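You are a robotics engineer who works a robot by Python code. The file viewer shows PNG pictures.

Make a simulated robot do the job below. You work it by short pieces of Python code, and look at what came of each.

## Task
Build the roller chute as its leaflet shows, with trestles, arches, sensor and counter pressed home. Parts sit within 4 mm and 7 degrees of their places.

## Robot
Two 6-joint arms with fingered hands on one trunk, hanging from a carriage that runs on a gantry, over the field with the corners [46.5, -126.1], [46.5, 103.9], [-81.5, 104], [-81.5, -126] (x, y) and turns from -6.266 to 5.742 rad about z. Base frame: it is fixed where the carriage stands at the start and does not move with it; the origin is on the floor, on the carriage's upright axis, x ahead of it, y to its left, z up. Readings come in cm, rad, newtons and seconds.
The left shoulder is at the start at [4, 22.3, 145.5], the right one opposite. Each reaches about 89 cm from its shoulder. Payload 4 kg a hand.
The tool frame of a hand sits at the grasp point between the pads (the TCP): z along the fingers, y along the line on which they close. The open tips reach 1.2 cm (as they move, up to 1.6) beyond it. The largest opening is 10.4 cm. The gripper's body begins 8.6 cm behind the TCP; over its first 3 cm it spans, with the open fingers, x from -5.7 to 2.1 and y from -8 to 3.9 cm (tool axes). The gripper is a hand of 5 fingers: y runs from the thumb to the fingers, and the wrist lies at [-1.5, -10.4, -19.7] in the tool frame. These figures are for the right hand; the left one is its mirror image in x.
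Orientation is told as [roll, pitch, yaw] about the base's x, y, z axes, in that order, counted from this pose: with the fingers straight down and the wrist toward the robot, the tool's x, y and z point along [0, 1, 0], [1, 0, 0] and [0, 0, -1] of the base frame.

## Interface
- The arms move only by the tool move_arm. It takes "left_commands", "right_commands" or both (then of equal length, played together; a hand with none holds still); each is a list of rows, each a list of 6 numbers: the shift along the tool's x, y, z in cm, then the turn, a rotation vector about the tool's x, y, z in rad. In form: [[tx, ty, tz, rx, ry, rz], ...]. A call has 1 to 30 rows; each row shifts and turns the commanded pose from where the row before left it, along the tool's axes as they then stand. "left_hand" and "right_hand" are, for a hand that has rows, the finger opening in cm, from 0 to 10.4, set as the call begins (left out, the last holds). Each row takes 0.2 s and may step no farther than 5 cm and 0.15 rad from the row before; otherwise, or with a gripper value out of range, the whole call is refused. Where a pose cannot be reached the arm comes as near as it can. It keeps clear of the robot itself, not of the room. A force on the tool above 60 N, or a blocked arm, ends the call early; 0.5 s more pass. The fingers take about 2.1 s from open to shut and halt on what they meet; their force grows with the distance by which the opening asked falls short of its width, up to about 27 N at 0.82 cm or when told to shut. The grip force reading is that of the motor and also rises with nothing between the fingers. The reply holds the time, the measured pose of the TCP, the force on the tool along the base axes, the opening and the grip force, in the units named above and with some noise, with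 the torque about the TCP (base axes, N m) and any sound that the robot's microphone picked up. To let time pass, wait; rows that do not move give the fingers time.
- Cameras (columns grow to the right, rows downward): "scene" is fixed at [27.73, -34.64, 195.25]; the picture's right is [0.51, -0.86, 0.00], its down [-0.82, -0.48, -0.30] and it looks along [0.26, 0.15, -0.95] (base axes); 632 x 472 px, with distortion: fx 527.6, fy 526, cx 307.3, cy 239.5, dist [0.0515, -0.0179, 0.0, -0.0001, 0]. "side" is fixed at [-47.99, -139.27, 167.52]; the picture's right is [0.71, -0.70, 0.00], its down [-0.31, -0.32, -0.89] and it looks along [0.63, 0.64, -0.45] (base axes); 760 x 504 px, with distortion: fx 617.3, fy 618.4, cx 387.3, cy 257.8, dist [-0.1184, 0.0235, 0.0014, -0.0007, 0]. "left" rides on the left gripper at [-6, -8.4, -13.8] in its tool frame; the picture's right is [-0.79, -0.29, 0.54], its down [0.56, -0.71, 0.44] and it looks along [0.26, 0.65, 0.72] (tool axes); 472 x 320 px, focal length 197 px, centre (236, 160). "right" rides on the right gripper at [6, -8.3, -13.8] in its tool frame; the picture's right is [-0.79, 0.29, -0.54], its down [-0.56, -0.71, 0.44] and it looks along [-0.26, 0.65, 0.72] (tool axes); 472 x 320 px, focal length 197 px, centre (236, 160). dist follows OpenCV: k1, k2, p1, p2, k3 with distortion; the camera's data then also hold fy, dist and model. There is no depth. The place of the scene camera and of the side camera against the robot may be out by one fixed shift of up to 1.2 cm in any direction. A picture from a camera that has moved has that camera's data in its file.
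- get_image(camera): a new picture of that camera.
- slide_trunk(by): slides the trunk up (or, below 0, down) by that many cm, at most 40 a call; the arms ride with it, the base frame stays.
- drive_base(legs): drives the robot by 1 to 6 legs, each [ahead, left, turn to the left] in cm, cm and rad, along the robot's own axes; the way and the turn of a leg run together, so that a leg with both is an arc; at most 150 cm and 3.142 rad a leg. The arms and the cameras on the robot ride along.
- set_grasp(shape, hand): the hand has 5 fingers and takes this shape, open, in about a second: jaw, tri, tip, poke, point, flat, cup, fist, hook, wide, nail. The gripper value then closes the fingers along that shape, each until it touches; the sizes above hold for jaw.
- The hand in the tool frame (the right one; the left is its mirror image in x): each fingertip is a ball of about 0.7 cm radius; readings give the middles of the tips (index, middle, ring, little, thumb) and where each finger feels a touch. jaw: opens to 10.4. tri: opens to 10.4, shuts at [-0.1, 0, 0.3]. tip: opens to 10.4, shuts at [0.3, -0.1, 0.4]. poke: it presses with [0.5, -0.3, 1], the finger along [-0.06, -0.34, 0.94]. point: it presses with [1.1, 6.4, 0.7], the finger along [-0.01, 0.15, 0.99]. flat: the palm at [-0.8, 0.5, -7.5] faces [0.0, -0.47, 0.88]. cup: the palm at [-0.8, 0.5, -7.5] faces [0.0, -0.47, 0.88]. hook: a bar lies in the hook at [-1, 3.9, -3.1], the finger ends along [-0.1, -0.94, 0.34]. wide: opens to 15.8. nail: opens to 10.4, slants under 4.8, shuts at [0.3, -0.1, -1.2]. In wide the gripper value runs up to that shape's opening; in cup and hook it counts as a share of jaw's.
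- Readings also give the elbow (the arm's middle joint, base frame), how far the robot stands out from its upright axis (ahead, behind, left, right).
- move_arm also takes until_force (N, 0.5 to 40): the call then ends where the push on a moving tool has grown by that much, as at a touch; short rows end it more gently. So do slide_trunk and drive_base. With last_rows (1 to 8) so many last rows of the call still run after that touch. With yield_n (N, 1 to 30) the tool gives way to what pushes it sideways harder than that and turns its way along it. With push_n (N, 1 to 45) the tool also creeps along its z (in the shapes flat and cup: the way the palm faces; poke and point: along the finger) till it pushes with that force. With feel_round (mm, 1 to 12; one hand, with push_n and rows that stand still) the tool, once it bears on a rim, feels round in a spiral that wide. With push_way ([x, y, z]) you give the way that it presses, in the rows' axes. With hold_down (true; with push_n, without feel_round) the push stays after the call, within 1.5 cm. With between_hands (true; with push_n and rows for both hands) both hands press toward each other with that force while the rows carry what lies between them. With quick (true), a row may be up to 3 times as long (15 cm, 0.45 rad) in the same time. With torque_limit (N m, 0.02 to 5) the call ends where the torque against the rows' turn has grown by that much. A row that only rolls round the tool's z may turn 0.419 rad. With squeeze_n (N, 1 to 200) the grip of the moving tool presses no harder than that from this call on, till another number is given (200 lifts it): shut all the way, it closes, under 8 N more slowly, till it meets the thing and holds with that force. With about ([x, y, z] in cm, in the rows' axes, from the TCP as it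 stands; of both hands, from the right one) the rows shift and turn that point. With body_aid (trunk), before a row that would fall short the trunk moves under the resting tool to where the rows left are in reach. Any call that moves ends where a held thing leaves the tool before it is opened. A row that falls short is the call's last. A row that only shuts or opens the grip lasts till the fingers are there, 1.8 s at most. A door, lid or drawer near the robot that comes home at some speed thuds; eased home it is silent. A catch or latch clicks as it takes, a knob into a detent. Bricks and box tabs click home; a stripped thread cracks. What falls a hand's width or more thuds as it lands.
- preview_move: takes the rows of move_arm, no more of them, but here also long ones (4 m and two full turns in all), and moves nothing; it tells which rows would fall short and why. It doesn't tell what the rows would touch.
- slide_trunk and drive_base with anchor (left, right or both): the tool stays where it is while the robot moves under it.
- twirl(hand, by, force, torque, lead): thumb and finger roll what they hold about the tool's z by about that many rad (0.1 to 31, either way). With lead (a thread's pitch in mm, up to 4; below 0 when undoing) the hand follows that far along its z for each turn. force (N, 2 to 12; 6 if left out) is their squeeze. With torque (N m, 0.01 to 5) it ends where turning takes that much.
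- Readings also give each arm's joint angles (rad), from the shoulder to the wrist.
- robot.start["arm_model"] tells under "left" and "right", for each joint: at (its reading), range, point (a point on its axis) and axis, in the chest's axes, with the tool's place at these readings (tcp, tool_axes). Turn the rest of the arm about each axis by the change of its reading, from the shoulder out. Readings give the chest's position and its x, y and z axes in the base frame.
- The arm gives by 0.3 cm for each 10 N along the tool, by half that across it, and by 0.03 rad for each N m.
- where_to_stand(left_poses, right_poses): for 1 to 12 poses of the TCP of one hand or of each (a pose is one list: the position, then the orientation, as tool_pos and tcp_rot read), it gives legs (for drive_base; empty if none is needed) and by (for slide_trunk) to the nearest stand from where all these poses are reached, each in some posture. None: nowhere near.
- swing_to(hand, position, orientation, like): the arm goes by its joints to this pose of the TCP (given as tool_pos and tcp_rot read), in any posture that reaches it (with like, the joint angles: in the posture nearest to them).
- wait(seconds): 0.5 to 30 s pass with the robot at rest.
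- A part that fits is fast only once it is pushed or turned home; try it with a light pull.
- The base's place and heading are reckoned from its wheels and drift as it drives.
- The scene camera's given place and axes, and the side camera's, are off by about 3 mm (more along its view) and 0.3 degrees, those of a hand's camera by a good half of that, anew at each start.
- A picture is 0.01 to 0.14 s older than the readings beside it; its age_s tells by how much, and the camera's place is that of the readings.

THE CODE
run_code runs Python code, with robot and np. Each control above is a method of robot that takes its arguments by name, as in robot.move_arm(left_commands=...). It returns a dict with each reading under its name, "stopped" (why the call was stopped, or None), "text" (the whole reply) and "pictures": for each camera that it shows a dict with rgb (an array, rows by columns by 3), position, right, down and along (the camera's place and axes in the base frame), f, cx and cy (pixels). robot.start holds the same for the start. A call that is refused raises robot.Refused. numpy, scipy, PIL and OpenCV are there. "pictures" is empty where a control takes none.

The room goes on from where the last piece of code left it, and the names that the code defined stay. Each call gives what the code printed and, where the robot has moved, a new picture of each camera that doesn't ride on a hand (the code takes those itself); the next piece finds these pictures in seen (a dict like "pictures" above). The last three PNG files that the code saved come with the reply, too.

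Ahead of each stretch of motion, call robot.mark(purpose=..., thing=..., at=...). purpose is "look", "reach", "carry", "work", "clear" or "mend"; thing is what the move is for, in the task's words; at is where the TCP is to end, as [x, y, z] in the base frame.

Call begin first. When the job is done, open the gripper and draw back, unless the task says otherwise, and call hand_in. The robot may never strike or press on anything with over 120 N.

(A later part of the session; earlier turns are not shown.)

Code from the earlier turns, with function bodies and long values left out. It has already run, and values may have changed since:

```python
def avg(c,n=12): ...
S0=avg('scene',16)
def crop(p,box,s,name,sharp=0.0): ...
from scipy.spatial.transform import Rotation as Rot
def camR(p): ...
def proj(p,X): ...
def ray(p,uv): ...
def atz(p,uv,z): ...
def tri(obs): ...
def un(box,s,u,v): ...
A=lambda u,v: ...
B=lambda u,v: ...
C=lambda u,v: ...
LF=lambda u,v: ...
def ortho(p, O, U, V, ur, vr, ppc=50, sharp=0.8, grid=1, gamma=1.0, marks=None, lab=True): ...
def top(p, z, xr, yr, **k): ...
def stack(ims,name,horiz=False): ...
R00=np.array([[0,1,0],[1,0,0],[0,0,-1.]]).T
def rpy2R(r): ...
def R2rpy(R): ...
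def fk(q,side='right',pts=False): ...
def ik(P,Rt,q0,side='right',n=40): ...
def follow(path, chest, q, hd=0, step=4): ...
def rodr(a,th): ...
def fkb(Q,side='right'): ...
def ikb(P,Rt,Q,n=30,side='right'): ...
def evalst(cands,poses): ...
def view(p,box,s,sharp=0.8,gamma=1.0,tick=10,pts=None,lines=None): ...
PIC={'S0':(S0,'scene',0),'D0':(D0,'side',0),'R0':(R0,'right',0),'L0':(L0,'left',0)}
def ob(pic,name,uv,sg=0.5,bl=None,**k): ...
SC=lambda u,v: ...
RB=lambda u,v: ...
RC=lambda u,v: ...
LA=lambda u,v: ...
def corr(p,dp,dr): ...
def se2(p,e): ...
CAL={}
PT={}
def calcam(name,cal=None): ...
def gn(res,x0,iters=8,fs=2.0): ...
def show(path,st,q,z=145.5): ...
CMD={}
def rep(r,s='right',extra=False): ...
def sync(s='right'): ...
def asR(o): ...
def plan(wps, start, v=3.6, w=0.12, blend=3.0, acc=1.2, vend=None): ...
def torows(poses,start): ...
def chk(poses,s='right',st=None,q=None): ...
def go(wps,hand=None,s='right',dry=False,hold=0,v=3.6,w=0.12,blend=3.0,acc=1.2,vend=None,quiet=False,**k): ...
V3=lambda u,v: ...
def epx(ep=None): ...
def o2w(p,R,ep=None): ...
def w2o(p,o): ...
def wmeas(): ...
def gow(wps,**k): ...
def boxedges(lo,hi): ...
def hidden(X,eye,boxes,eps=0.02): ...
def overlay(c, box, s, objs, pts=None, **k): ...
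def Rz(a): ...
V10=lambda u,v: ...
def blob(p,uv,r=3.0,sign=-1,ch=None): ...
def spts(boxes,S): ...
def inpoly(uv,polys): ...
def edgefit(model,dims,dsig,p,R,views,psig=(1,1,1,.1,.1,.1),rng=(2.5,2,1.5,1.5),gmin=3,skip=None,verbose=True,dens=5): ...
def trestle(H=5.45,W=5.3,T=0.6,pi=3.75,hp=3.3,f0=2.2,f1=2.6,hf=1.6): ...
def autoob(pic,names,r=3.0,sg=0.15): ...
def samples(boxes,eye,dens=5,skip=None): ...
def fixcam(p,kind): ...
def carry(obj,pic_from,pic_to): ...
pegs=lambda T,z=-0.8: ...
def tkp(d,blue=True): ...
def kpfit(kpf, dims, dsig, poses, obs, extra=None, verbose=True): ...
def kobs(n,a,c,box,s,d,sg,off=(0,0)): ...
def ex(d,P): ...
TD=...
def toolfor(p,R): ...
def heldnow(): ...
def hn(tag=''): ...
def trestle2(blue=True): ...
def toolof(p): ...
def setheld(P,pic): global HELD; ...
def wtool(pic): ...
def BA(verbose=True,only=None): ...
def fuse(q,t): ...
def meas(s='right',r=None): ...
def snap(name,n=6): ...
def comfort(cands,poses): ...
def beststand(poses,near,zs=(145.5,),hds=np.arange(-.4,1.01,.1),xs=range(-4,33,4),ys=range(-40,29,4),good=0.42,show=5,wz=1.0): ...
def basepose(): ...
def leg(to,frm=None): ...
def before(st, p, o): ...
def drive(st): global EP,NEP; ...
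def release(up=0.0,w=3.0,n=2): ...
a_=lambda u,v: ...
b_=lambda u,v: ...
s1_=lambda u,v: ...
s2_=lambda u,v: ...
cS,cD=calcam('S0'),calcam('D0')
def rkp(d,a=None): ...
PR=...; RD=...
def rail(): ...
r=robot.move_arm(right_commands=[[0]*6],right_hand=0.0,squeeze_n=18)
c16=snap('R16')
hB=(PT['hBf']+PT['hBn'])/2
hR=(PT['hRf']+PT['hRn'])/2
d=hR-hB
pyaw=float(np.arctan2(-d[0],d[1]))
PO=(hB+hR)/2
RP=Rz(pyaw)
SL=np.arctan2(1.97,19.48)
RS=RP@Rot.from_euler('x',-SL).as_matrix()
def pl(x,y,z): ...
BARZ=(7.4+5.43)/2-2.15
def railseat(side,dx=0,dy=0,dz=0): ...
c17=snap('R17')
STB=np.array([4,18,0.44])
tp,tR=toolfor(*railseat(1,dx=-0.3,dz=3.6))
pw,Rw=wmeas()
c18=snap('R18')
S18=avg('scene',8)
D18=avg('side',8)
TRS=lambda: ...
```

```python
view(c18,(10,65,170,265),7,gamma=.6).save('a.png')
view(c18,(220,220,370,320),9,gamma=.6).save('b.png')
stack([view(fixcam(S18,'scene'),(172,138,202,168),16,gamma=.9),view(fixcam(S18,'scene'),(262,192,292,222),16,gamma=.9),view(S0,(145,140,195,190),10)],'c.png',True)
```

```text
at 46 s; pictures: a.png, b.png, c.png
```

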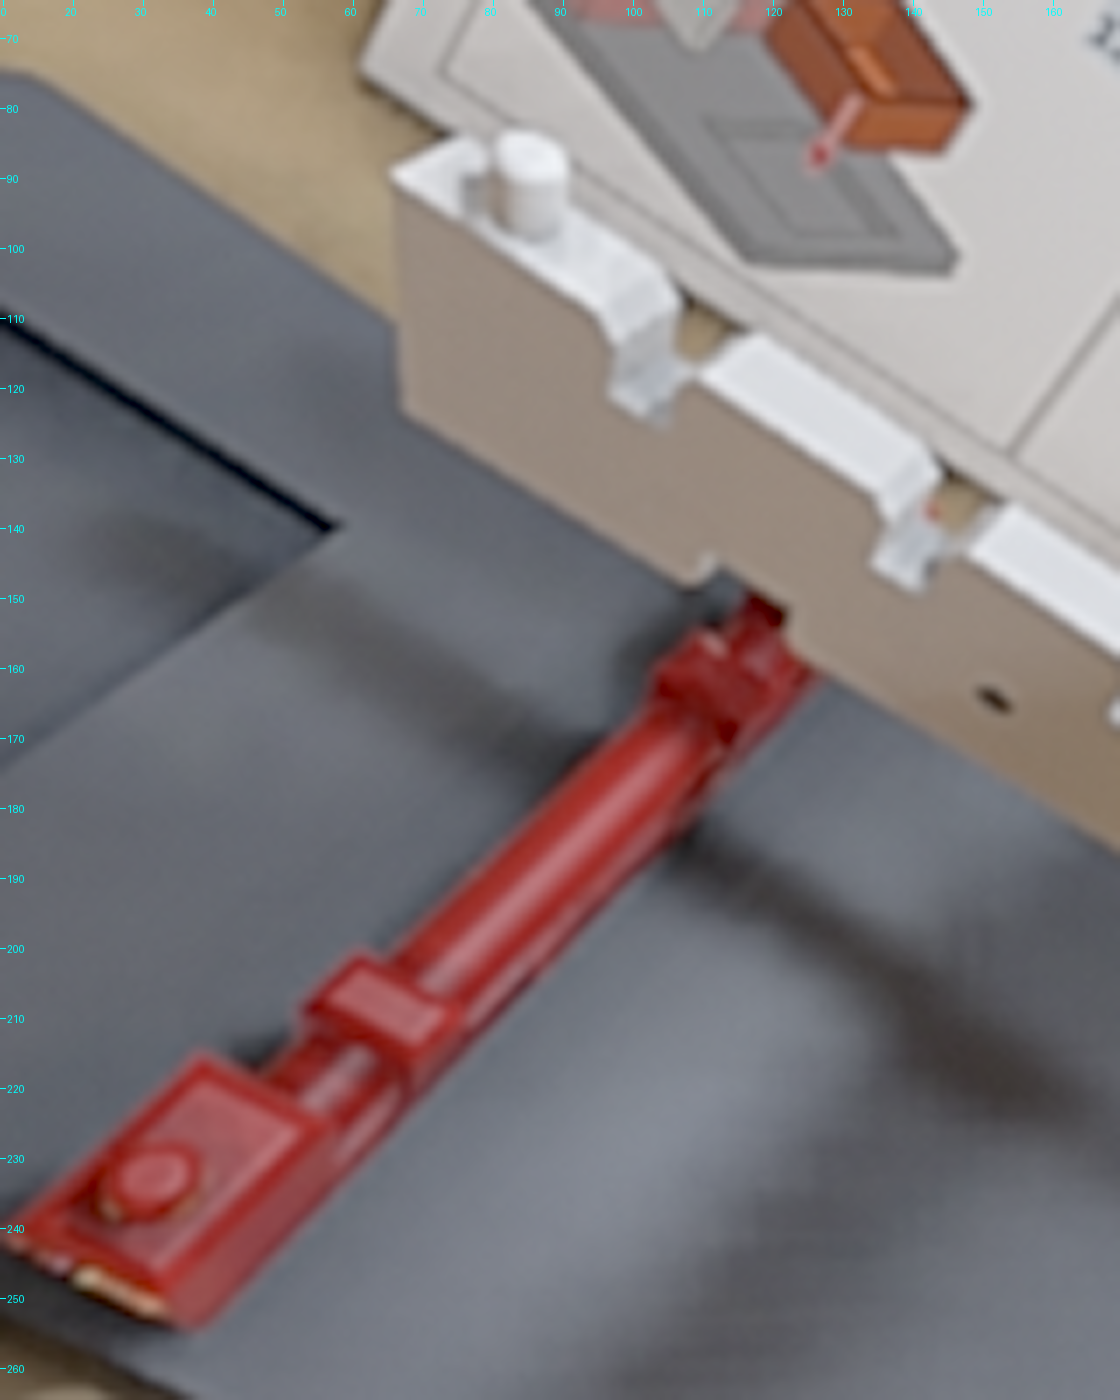

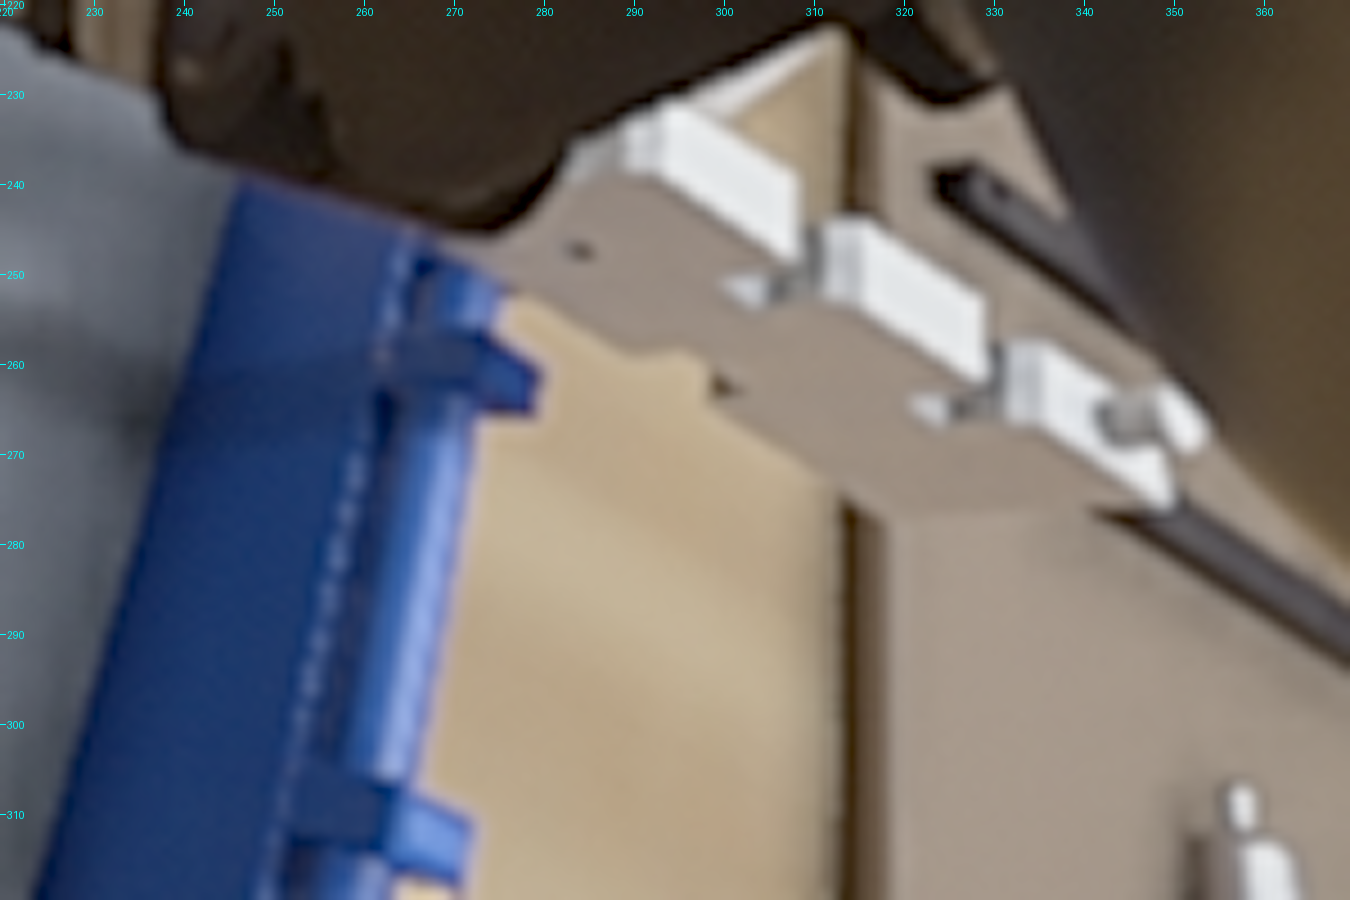

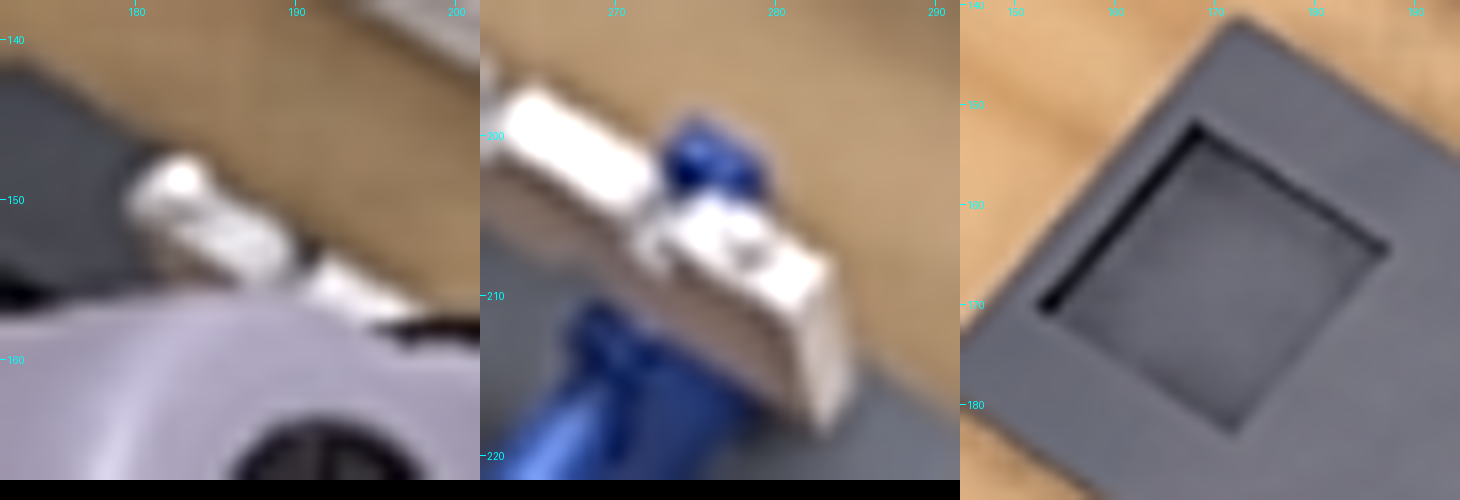

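```python
def locate(pic,obs,sg=(.4,.4,.006),ps=(.05,.001),verbose=True):
    # obs: (world point, uv, sigma); sets this epoch's drift and the picture's own small error
    p,kind,ep=PIC[pic]; e0=CAL['ep%d'%ep].copy(); s=np.r_[sg,[ps[0]]*3,[ps[1]]*3]
    X=np.array([o[0] for o in obs]); UV=np.array([o[1] for o in obs]); S=np.array([o[2] for o in obs])[:,None]
    def cal(x):
        v=x*s; c=dict(CAL); c['ep%d'%ep]=e0+v[:3]; c['pic'+pic]=v[3:]; return c
    r=gn(lambda x:np.r_[x,((proj(calcam(pic,cal(x)),X)-UV)/S).ravel()],np.zeros(9)); CAL.update(cal(r.x))
    if verbose: print('ep',np.round(CAL['ep%d'%ep],4).tolist(),'pic',np.round(CAL['pic'+pic]*[10,10,10,1e3,1e3,1e3],1),'res',' '.join('(%.1f,%.1f)'%tuple(e) for e in proj(calcam(pic),X)-UV))
    return calcam(pic)
FIN=dict(f0=2.15,f1=2.62,hf=1.55)
def tw(blue,key):
    H=TD['H']+(TD['dH'] if blue else 0); T=TD['T']
    if key in tkp(TD,blue): v=tkp(TD,blue)[key]
    else: v=[(-1 if key[0]=='n' else 1)*FIN[key[1:3]],T if key[3]=='+' else -T,H-FIN['hf']]
    return (hB if blue else hR)+RP@np.array(v)
PT['pkFR']=atz(cS,un((145,140),10,433,250),81.41); PT['pkNR']=atz(cS,un((145,140),10,272,437),81.41); PT['pkNL']=atz(cS,un((145,140),10,74,308),81.41); print([PT[k] for k in('pkFL','pkFR','pkNR','pkNL')])
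a_=lambda u,v: un((10,65),7,u,v); b_=lambda u,v: un((220,220),9,u,v)
fx=[(tw(0,k),a_(*uv),.4) for k,uv in dict(pegN=(157,1176),BR=(201,1051),FR=(334,1127),FLb=(196,1333)).items()]
fx+=[(tw(0,k),a_(*uv),.6) for k,uv in {'nf0+':(362,950),'nf0-':(460,1010),'nf1+':(298,1008)}.items()]
fx+=[(tw(1,k),b_(*uv),.5) for k,uv in {'ff0-':(534,417),'ff1-':(543,372),'nf0-':(474,822),'nf1-':(463,884),'nf0+':(390,785)}.items()]
fx+=[(PT['pkFR'],a_(346,524),.7),(PT['lBL'],a_(357,70),.8)]
c18=locate('R18',fx); cS18=fixcam(S18,'scene')
Oh=kobs('h',0,c18,(10,65),7,dict(pinL=(530,148),NLt=(388,174),FLt=(470,132),NLb=(400,411),s0=(634,411),s1=(896,580),nL=(752,586)),.4)+kobs('h',0,c18,(220,220),9,dict(pinR=(1183,418),NRt=(1178,510),NRb=(893,525),s7=(742,300),s8=(928,415)),.4)
Oh+=kobs('h',0,cS18,(172,138),16,dict(pinL=(183,180),NLt=(122,205)),.3)+kobs('h',0,cS18,(262,192),16,dict(NRt=(790,312),FRt=(833,265),NRb=(825,437)),.3,(480,0))
d,P=kpfit(rkp,RD,{},{'h':heldnow()+([.3,.2,.2,.03,.1,.04],)},Oh)
def inplate(P):
    print('in plate',RP.T@(P[0]-PO),'rpy vs slope',np.round(Rot.from_matrix(RS.T@P[1]).as_euler('xyz'),4).tolist())
inplate(P['h']); setheld(P['h'],'R18'); print(HELD[0],Rot.from_matrix(R00@HELD[1]).as_euler('xyz'))
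```

```text
[array([60.12, 23.31, 81.44]), array([59.72, 17.5 , 81.41]), array([53.88, 18.02, 81.41]), array([54.24, 23.85, 81.41])]
ep [0.0236, -0.089, 0.0031] pic [-0.5  0.3  0.5 -0.3 -0.5 -0. ] res (-0.4,0.1) (-0.2,1.2) (-0.5,-0.3) (1.2,-0.6) (-1.2,0.7) (0.3,0.5) (2.0,-2.0) (-0.1,-0.4) (-0.5,0.3) (-0.5,0.3) (-0.2,-0.8) (1.0,0.1) (1.3,1.2) (1.2,-0.6)
h [58.41  2.85 88.73] [-0.1103, 0.0526, -0.0731] sd [0.02, 0.013, 0.019, 0.002, 0.007, 0.001]
h/pinL(0.1,1.1) h/NLt(-0.3,0.1) h/FLt(-0.4,0.4) h/NLb(-0.2,-1.7) h/s0(0.4,-0.1) h/s1(-0.0,-0.5) h/nL(-0.2,-0.2) h/pinR(-0.4,0.0) h/NRt(-1.1,-0.2) h/NRb(1.6,0.4) h/s7(0.4,-0.1) h/s8(0.4,0.4) h/pinL(0.1,-0.2) h/NLt(0.4,-0.2) h/NRt(0.4,0.3) h/FRt(0.2,-0.0) h/NRb(-0.1,-0.6) cost 43.0
in plate [2.62 0.02 7.32] rpy vs slope [-0.0093, 0.0529, 0.0005]
[ 0.03 -0.39  2.11] [-0.01  0.06 -0.02]
at 46 s; pictures: none, as the robot has not moved
```

```python
CMD['right']=w2o(*wtool('R18'))
gow([toolfor(*railseat(1,dx=-0.15,dz=3.0)),toolfor(*railseat(1,dx=-0.12,dz=1.6))],v=0.6,acc=0.4,blend=0.3,hold=2,until_force=3); inplate(heldnow())
c19=snap('R19'); S19=avg('scene',8); cS19=fixcam(S19,'scene')
overlay(c19,(10,65,170,265),7,TRS()+[(rail(),)+heldnow()],gamma=.6).save('a.png')
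overlay(c19,(220,200,370,320),9,TRS()+[(rail(),)+heldnow()],gamma=.6).save('b.png')
stack([overlay(cS19,(172,138,202,168),16,[(rail(),)+heldnow()],gamma=.9),overlay(cS19,(262,192,292,222),16,[(rail(),)+heldnow()],gamma=.9)],'c.png',True)
```

```text
t 47.9 stop None pos [59.15, 2.9, 88.77] rot [-0.093, -0.048, -0.055] F [-0.1, -0.7, -0.4] T [0.01, -0.01, 0.03] w 0.09 g 18.3 q [-0.12  0.11  1.59 -0.37 -0.93  0.65]
    right_mean force [0.18, 0.32, -0.65]
    right_touch [[0.55, 0.05, 0.42], [-0.95, 0.02, 0.4], None, None, [0.02, -0.73, 0.3]]
    right joints allow a turn about the tool's z of [2.443, -3.316]
   err mm [-0.28 -0.8   0.32] mrad [ 4.41  2.87 -4.88]
in plate [ 3.   -0.09  5.31] rpy vs slope [0.0042, 0.0037, -0.0045]
at 48 s; pictures: scene, side, a.png, b.png, c.png
```

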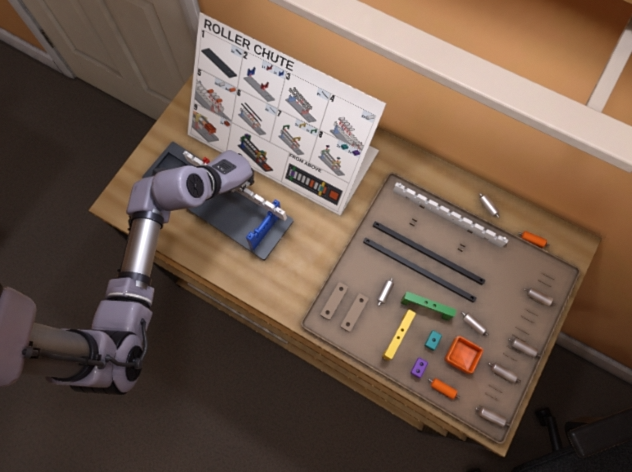

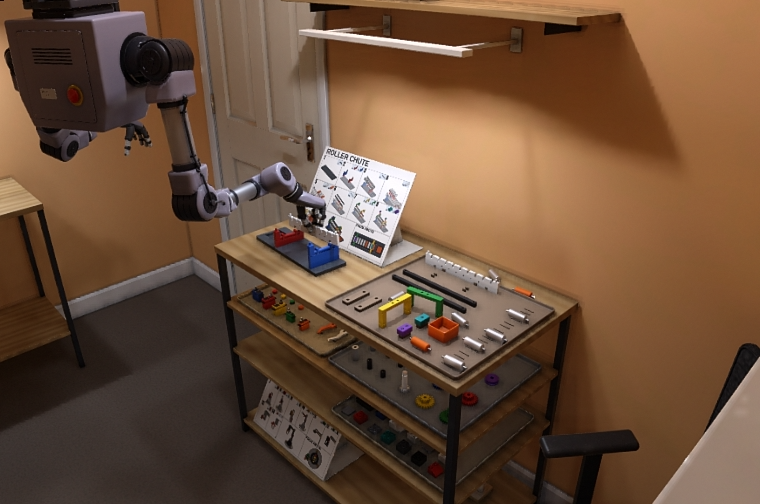

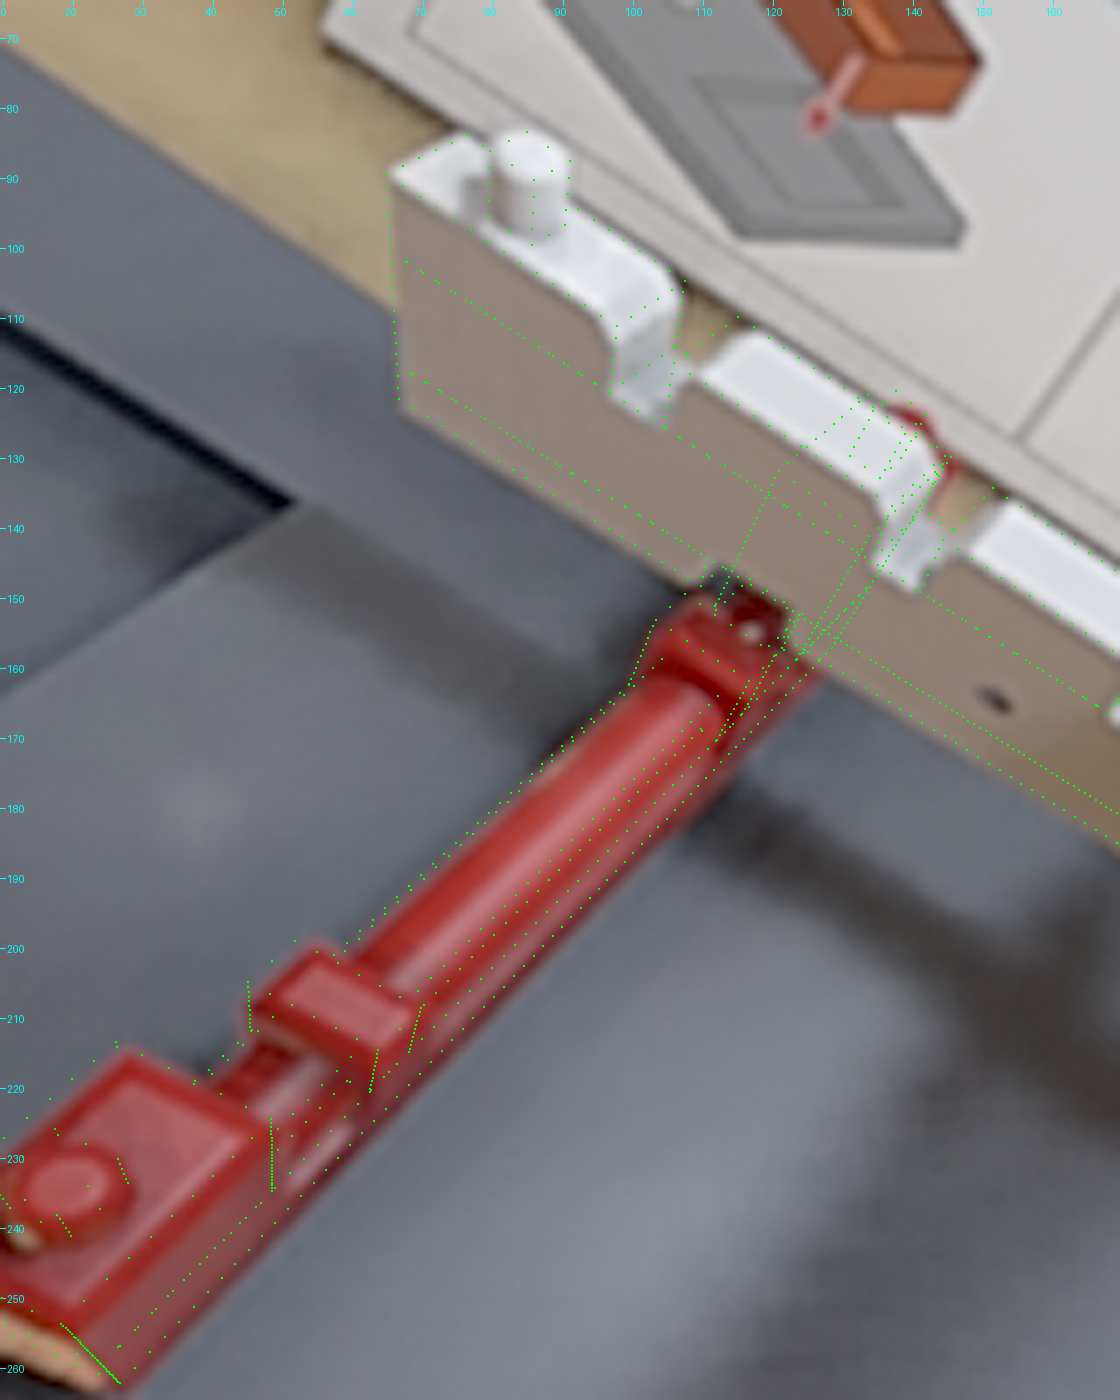

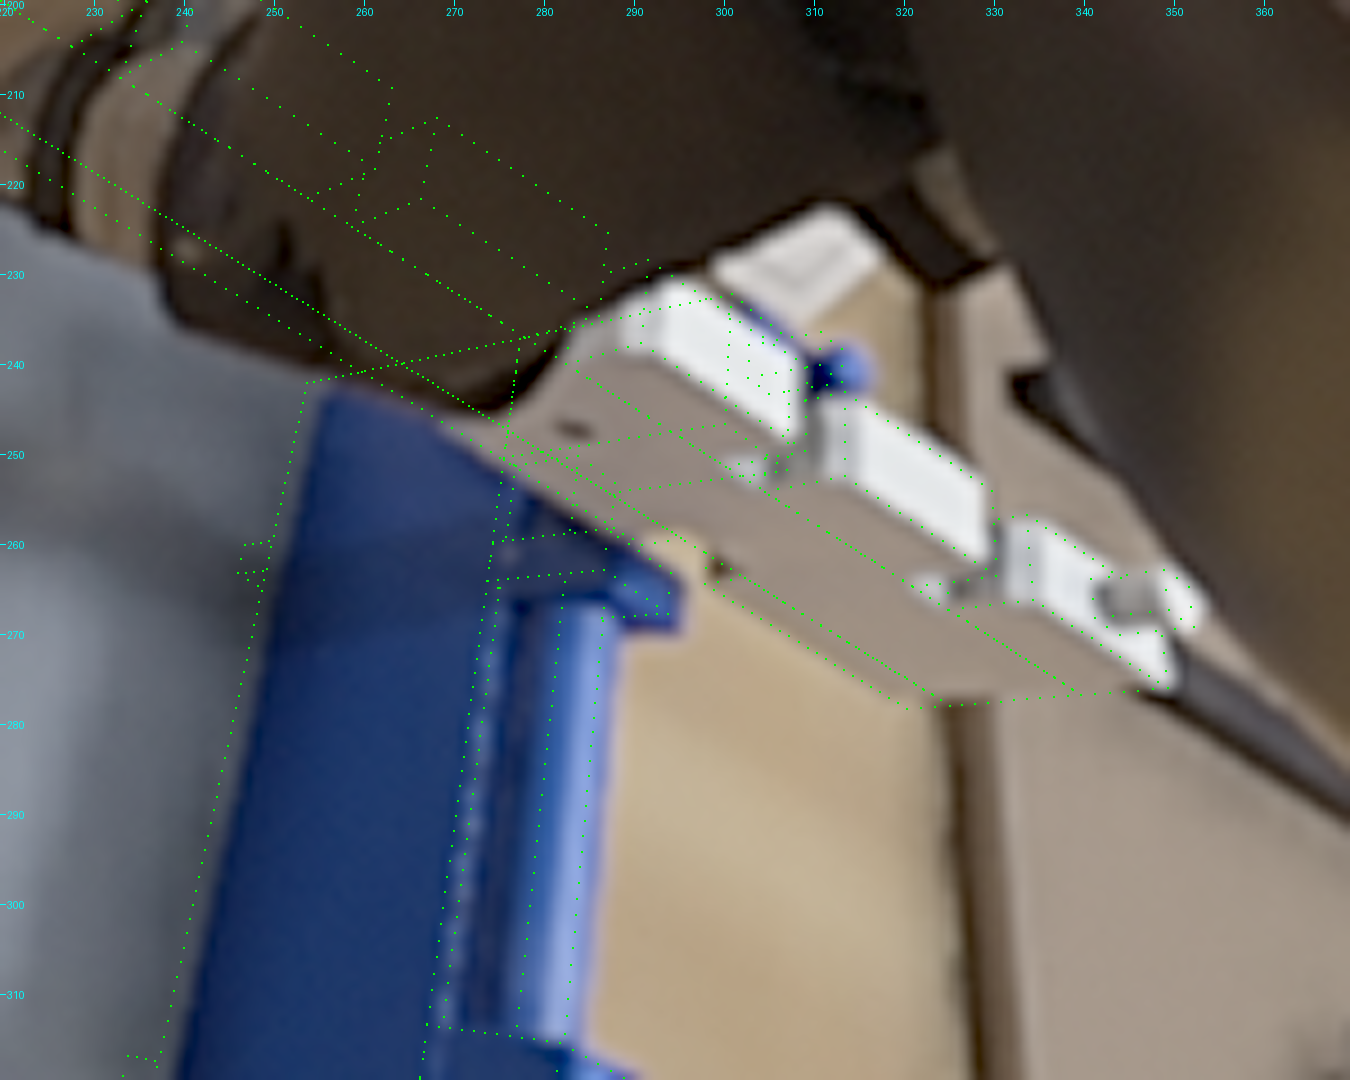

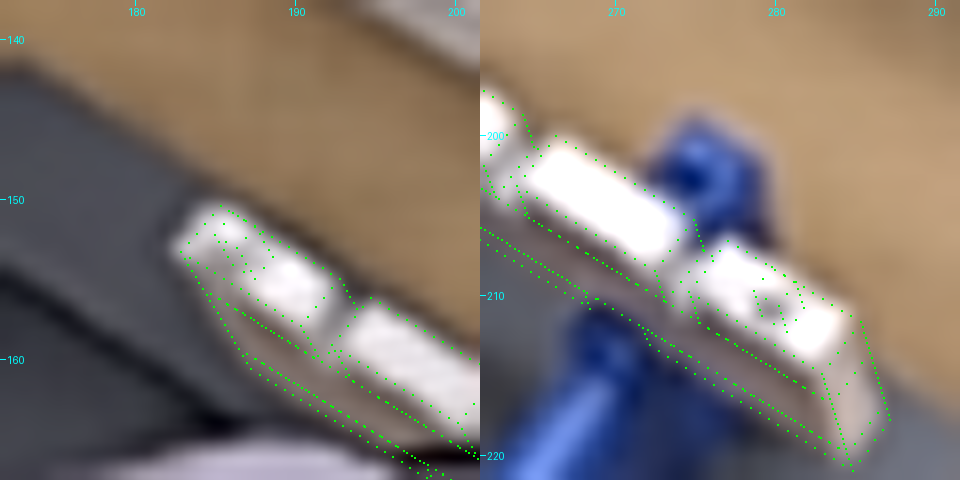

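```python
a_=lambda u,v: un((10,65),7,u,v); b_=lambda u,v: un((220,200),9,u,v)
fx=[(tw(0,k),a_(*uv),.5) for k,uv in {'pegN':(70,1188),'BR':(126,1043),'FR':(283,1130),'nf0+':(315,941),'nf0-':(428,1010)}.items()]
fx+=[(tw(1,k),b_(*uv),.5) for k,uv in {'ff0-':(682,635),'ff1-':(686,585),'pegF':(848,368)}.items()]+[(PT['pkFR'],a_(299,503),.7)]
c19=locate('R19',fx,sg=(.03,.03,.0005),ps=(.07,.001))
def heldat(pic):
    tp,tR=wtool(pic); return tp+tR@HELD[0],tR@HELD[1]
inplate(heldat('R19'))
CMD['right']=w2o(*wtool('R19'))
gow([toolfor(*railseat(1,dx=0.02,dz=1.35)),toolfor(*railseat(1,dx=0.02,dz=-0.4))],v=0.35,acc=0.3,blend=0.1,until_force=3); inplate(heldnow())
c20=snap('R20'); S20=avg('scene',8); cS20=fixcam(S20,'scene')
stack([view(c20,(50,65,180,195),6,gamma=.6),view(c20,(250,200,380,320),6,gamma=.6)],'a.png',True)
overlay(cS20,(175,140,300,255),9,[(rail(),)+railseat(1)],gamma=.9).save('b.png')
```

```text
ep [0.0319, -0.0751, 0.0032] pic [-1.3 -0.4  0.6 -0.5  0.3  0.3] res (-0.4,-0.7) (0.0,1.3) (-0.1,-0.2) (-0.7,0.4) (1.1,0.1) (-0.0,-0.9) (-0.2,-0.0) (-0.2,-0.3) (2.1,-0.0)
in plate [3.05 0.03 5.2 ] rpy vs slope [0.0043, 0.0035, -0.0038]
t 49.5 stop stopped in row 5 (right hand): the force on the tool changed by as much as was asked; the commanded pose now lies on the row's line, as far along as the tool got pos [59.07, 2.78, 87.79] rot [-0.099, -0.055, -0.045] F [-0.2, -1.1, 0.4] T [0.06, 0.03, -0.01] w 0.06 g 18.3 q [-0.12  0.11  1.55 -0.39 -0.89  0.66]
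    right_touch [[0.6, 0.16, 0.4], [-1.0, 0.13, 0.42], None, None, [0.03, -0.75, 0.32]]
    right joints allow a turn about the tool's z of [2.443, -3.316]
    stopped in row 5 (right hand) the force on the tool changed by as much as was asked; the commanded pose now lies on the row's line, as far along as the tool got
in plate [ 3.03 -0.17  4.3 ] rpy vs slope [-0.0036, -0.0015, 0.0045]
at 49 s; pictures: scene, side, a.png, b.png
```

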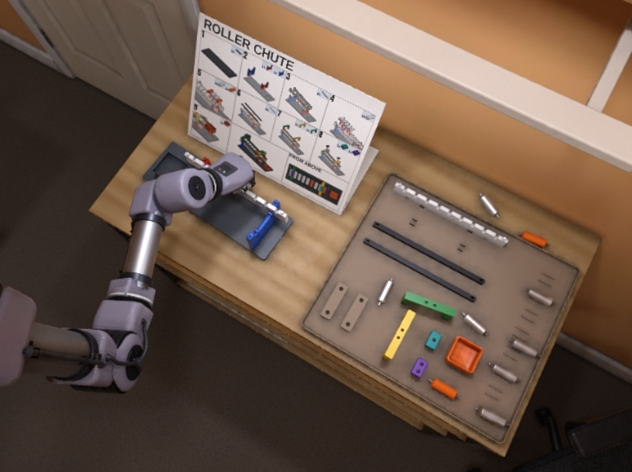

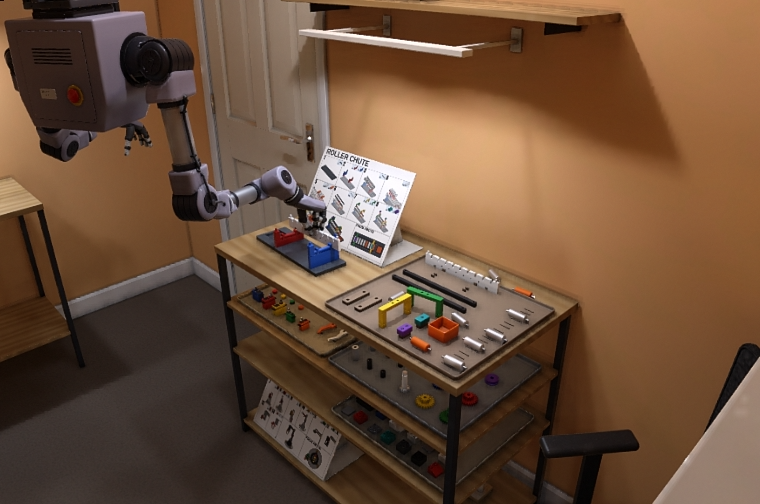

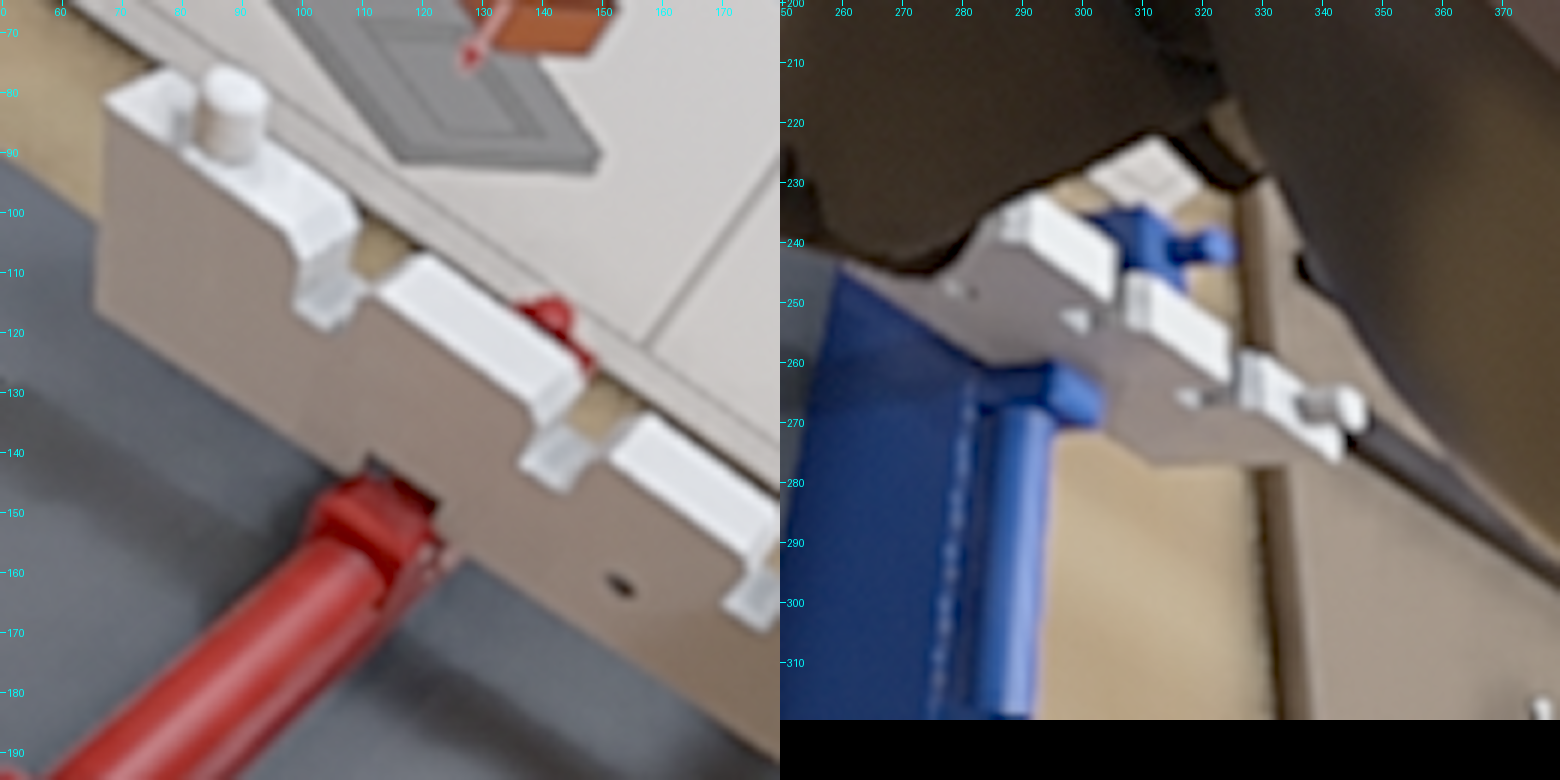

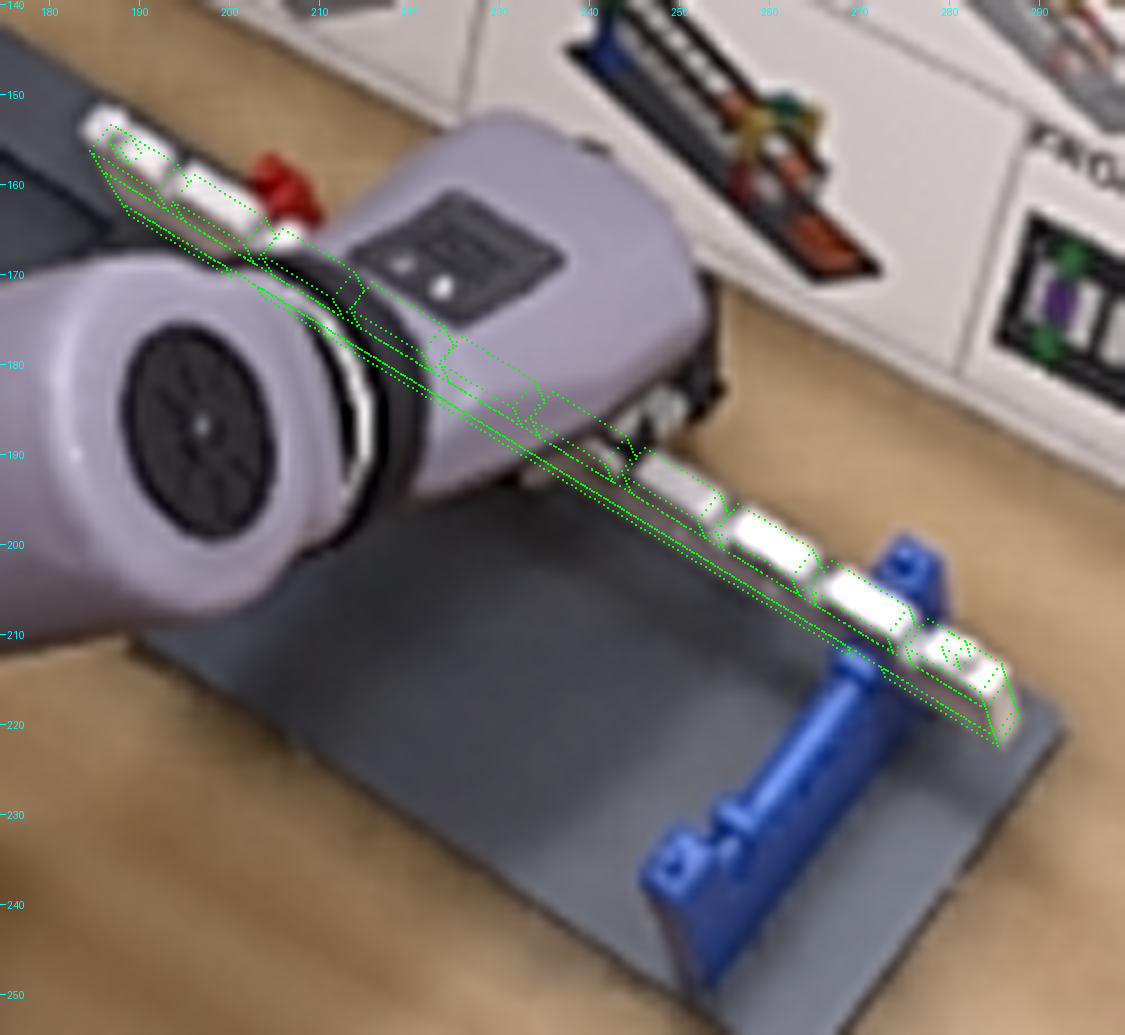

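```python
a_=lambda u,v: un((50,65),6,u,v); b_=lambda u,v: un((250,200),6,u-780,v)
fx=[(tw(0,k),a_(*uv),.7) for k,uv in {'pegF':(553,312),'ff0+':(312,502),'ff0-':(393,552)}.items()]
fx+=[(tw(1,k),b_(*uv),.5) for k,uv in {'ff0-':(1099,429),'ff1-':(1103,398),'pegF':(1220,247)}.items()]
c20=locate('R20',fx,sg=(.03,.03,.0005),ps=(.07,.001))
Oh=kobs('h',0,c20,(50,65),6,dict(pinL=(236,88),NLt=(101,100),FLt=(175,65),NLb=(92,312),s0=(310,320),s1=(540,478),nL=(405,478)),.4)+kobs('h',0,c20,(250,200),6,dict(pinR=(1353,410),NRt=(1343,462),NRb=(1155,463),s7=(1075,322),s8=(1190,400)),.4,(780,0))
Oh+=kobs('h',0,cS20,(175,140),9,dict(NLt=(80,130),NRt=(985,697),NRb=(1001,742)),.4)
d,P=kpfit(rkp,RD,{},{'h':heldat('R20')+([.2,.2,.2,.1,.1,.04],)},Oh); inplate(P['h'])
for s in(1,-1): print('notch',RP.T@(P['h'][0]+P['h'][1]@np.array([0,9.8*s,.6])-PO))
overlay(c20,(90,110,160,180),14,TRS()+[(rail(),)+P['h']],gamma=.6).save('a.png')
```

```text
ep [0.0558, -0.0693, 0.0029] pic [-0.5 -0.8  3.  -0.1  0.2 -1.3] res (-0.6,-1.1) (1.2,-1.2) (2.0,0.1) (-0.1,0.3) (-0.6,0.5) (-0.9,0.1)
h [59.06  2.72 85.52] [-0.0484, 0.0088, -0.0644] sd [0.022, 0.015, 0.02, 0.003, 0.008, 0.002]
h/pinL(-0.4,0.4) h/NLt(-0.2,0.1) h/FLt(-0.6,0.5) h/NLb(0.0,-2.1) h/s0(0.8,-0.1) h/s1(0.1,-0.5) h/nL(0.1,-0.3) h/pinR(-0.5,-1.0) h/NRt(-0.6,-0.0) h/NRb(2.0,1.6) h/s7(0.2,0.2) h/s8(0.1,0.4) h/NLt(0.8,-0.0) h/NRt(1.2,-0.2) h/NRb(0.6,0.4) cost 56.5
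in plate [ 3.29 -0.06  4.11] rpy vs slope [0.0524, 0.0084, 0.0047]
notch [3.25 9.75 4.24]
notch [ 3.33 -9.82  5.19]
at 49 s; pictures: a.png
```

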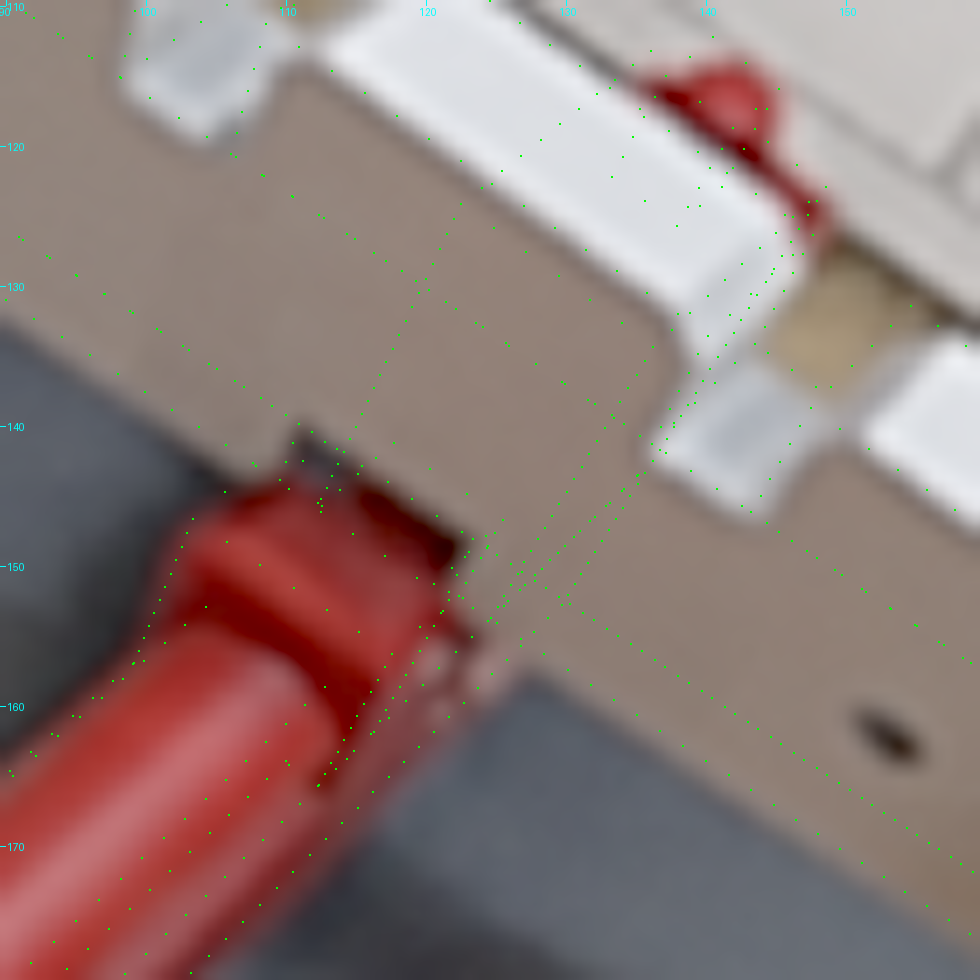

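```python
sync(); p,R=meas(); ex_=RP[:,0]
go([(p+0.2*ex_+[0,0.05,0.05],R),(p+0.2*ex_+[0,0.05,-1.1],R)],v=0.25,acc=0.25,blend=0.02,until_force=3); inplate(heldnow())
c21=snap('R21'); S21=avg('scene',8); cS21=fixcam(S21,'scene')
stack([view(c21,(50,65,180,195),6,gamma=.6),view(c21,(250,200,380,320),6,gamma=.6)],'a.png',True)
overlay(cS21,(175,140,300,255),9,[(rail(),)+railseat(1)],gamma=.9).save('b.png')
```

```text
t 51.1 stop stopped in row 6 (right hand): the force on the tool changed by as much as was asked; the commanded pose now lies on the row's line, as far along as the tool got pos [59.34, 2.86, 87.34] rot [-0.099, -0.053, -0.044] F [-0.6, 0.5, -1.5] T [0.0, -0.01, -0.01] w 0.05 g 17.9 q [-0.11  0.11  1.53 -0.39 -0.87  0.67]
    right_touch [[0.59, 0.11, 0.4], [-1.03, -0.04, 0.37], None, None, [0.03, -0.7, 0.34]]
    right joints allow a turn about the tool's z of [2.443, -3.316]
    stopped in row 6 (right hand) the force on the tool changed by as much as was asked; the commanded pose now lies on the row's line, as far along as the tool got
in plate [ 3.24 -0.15  3.81] rpy vs slope [-0.0036, -0.0007, 0.0033]
at 51 s; pictures: scene, side, a.png, b.png
```

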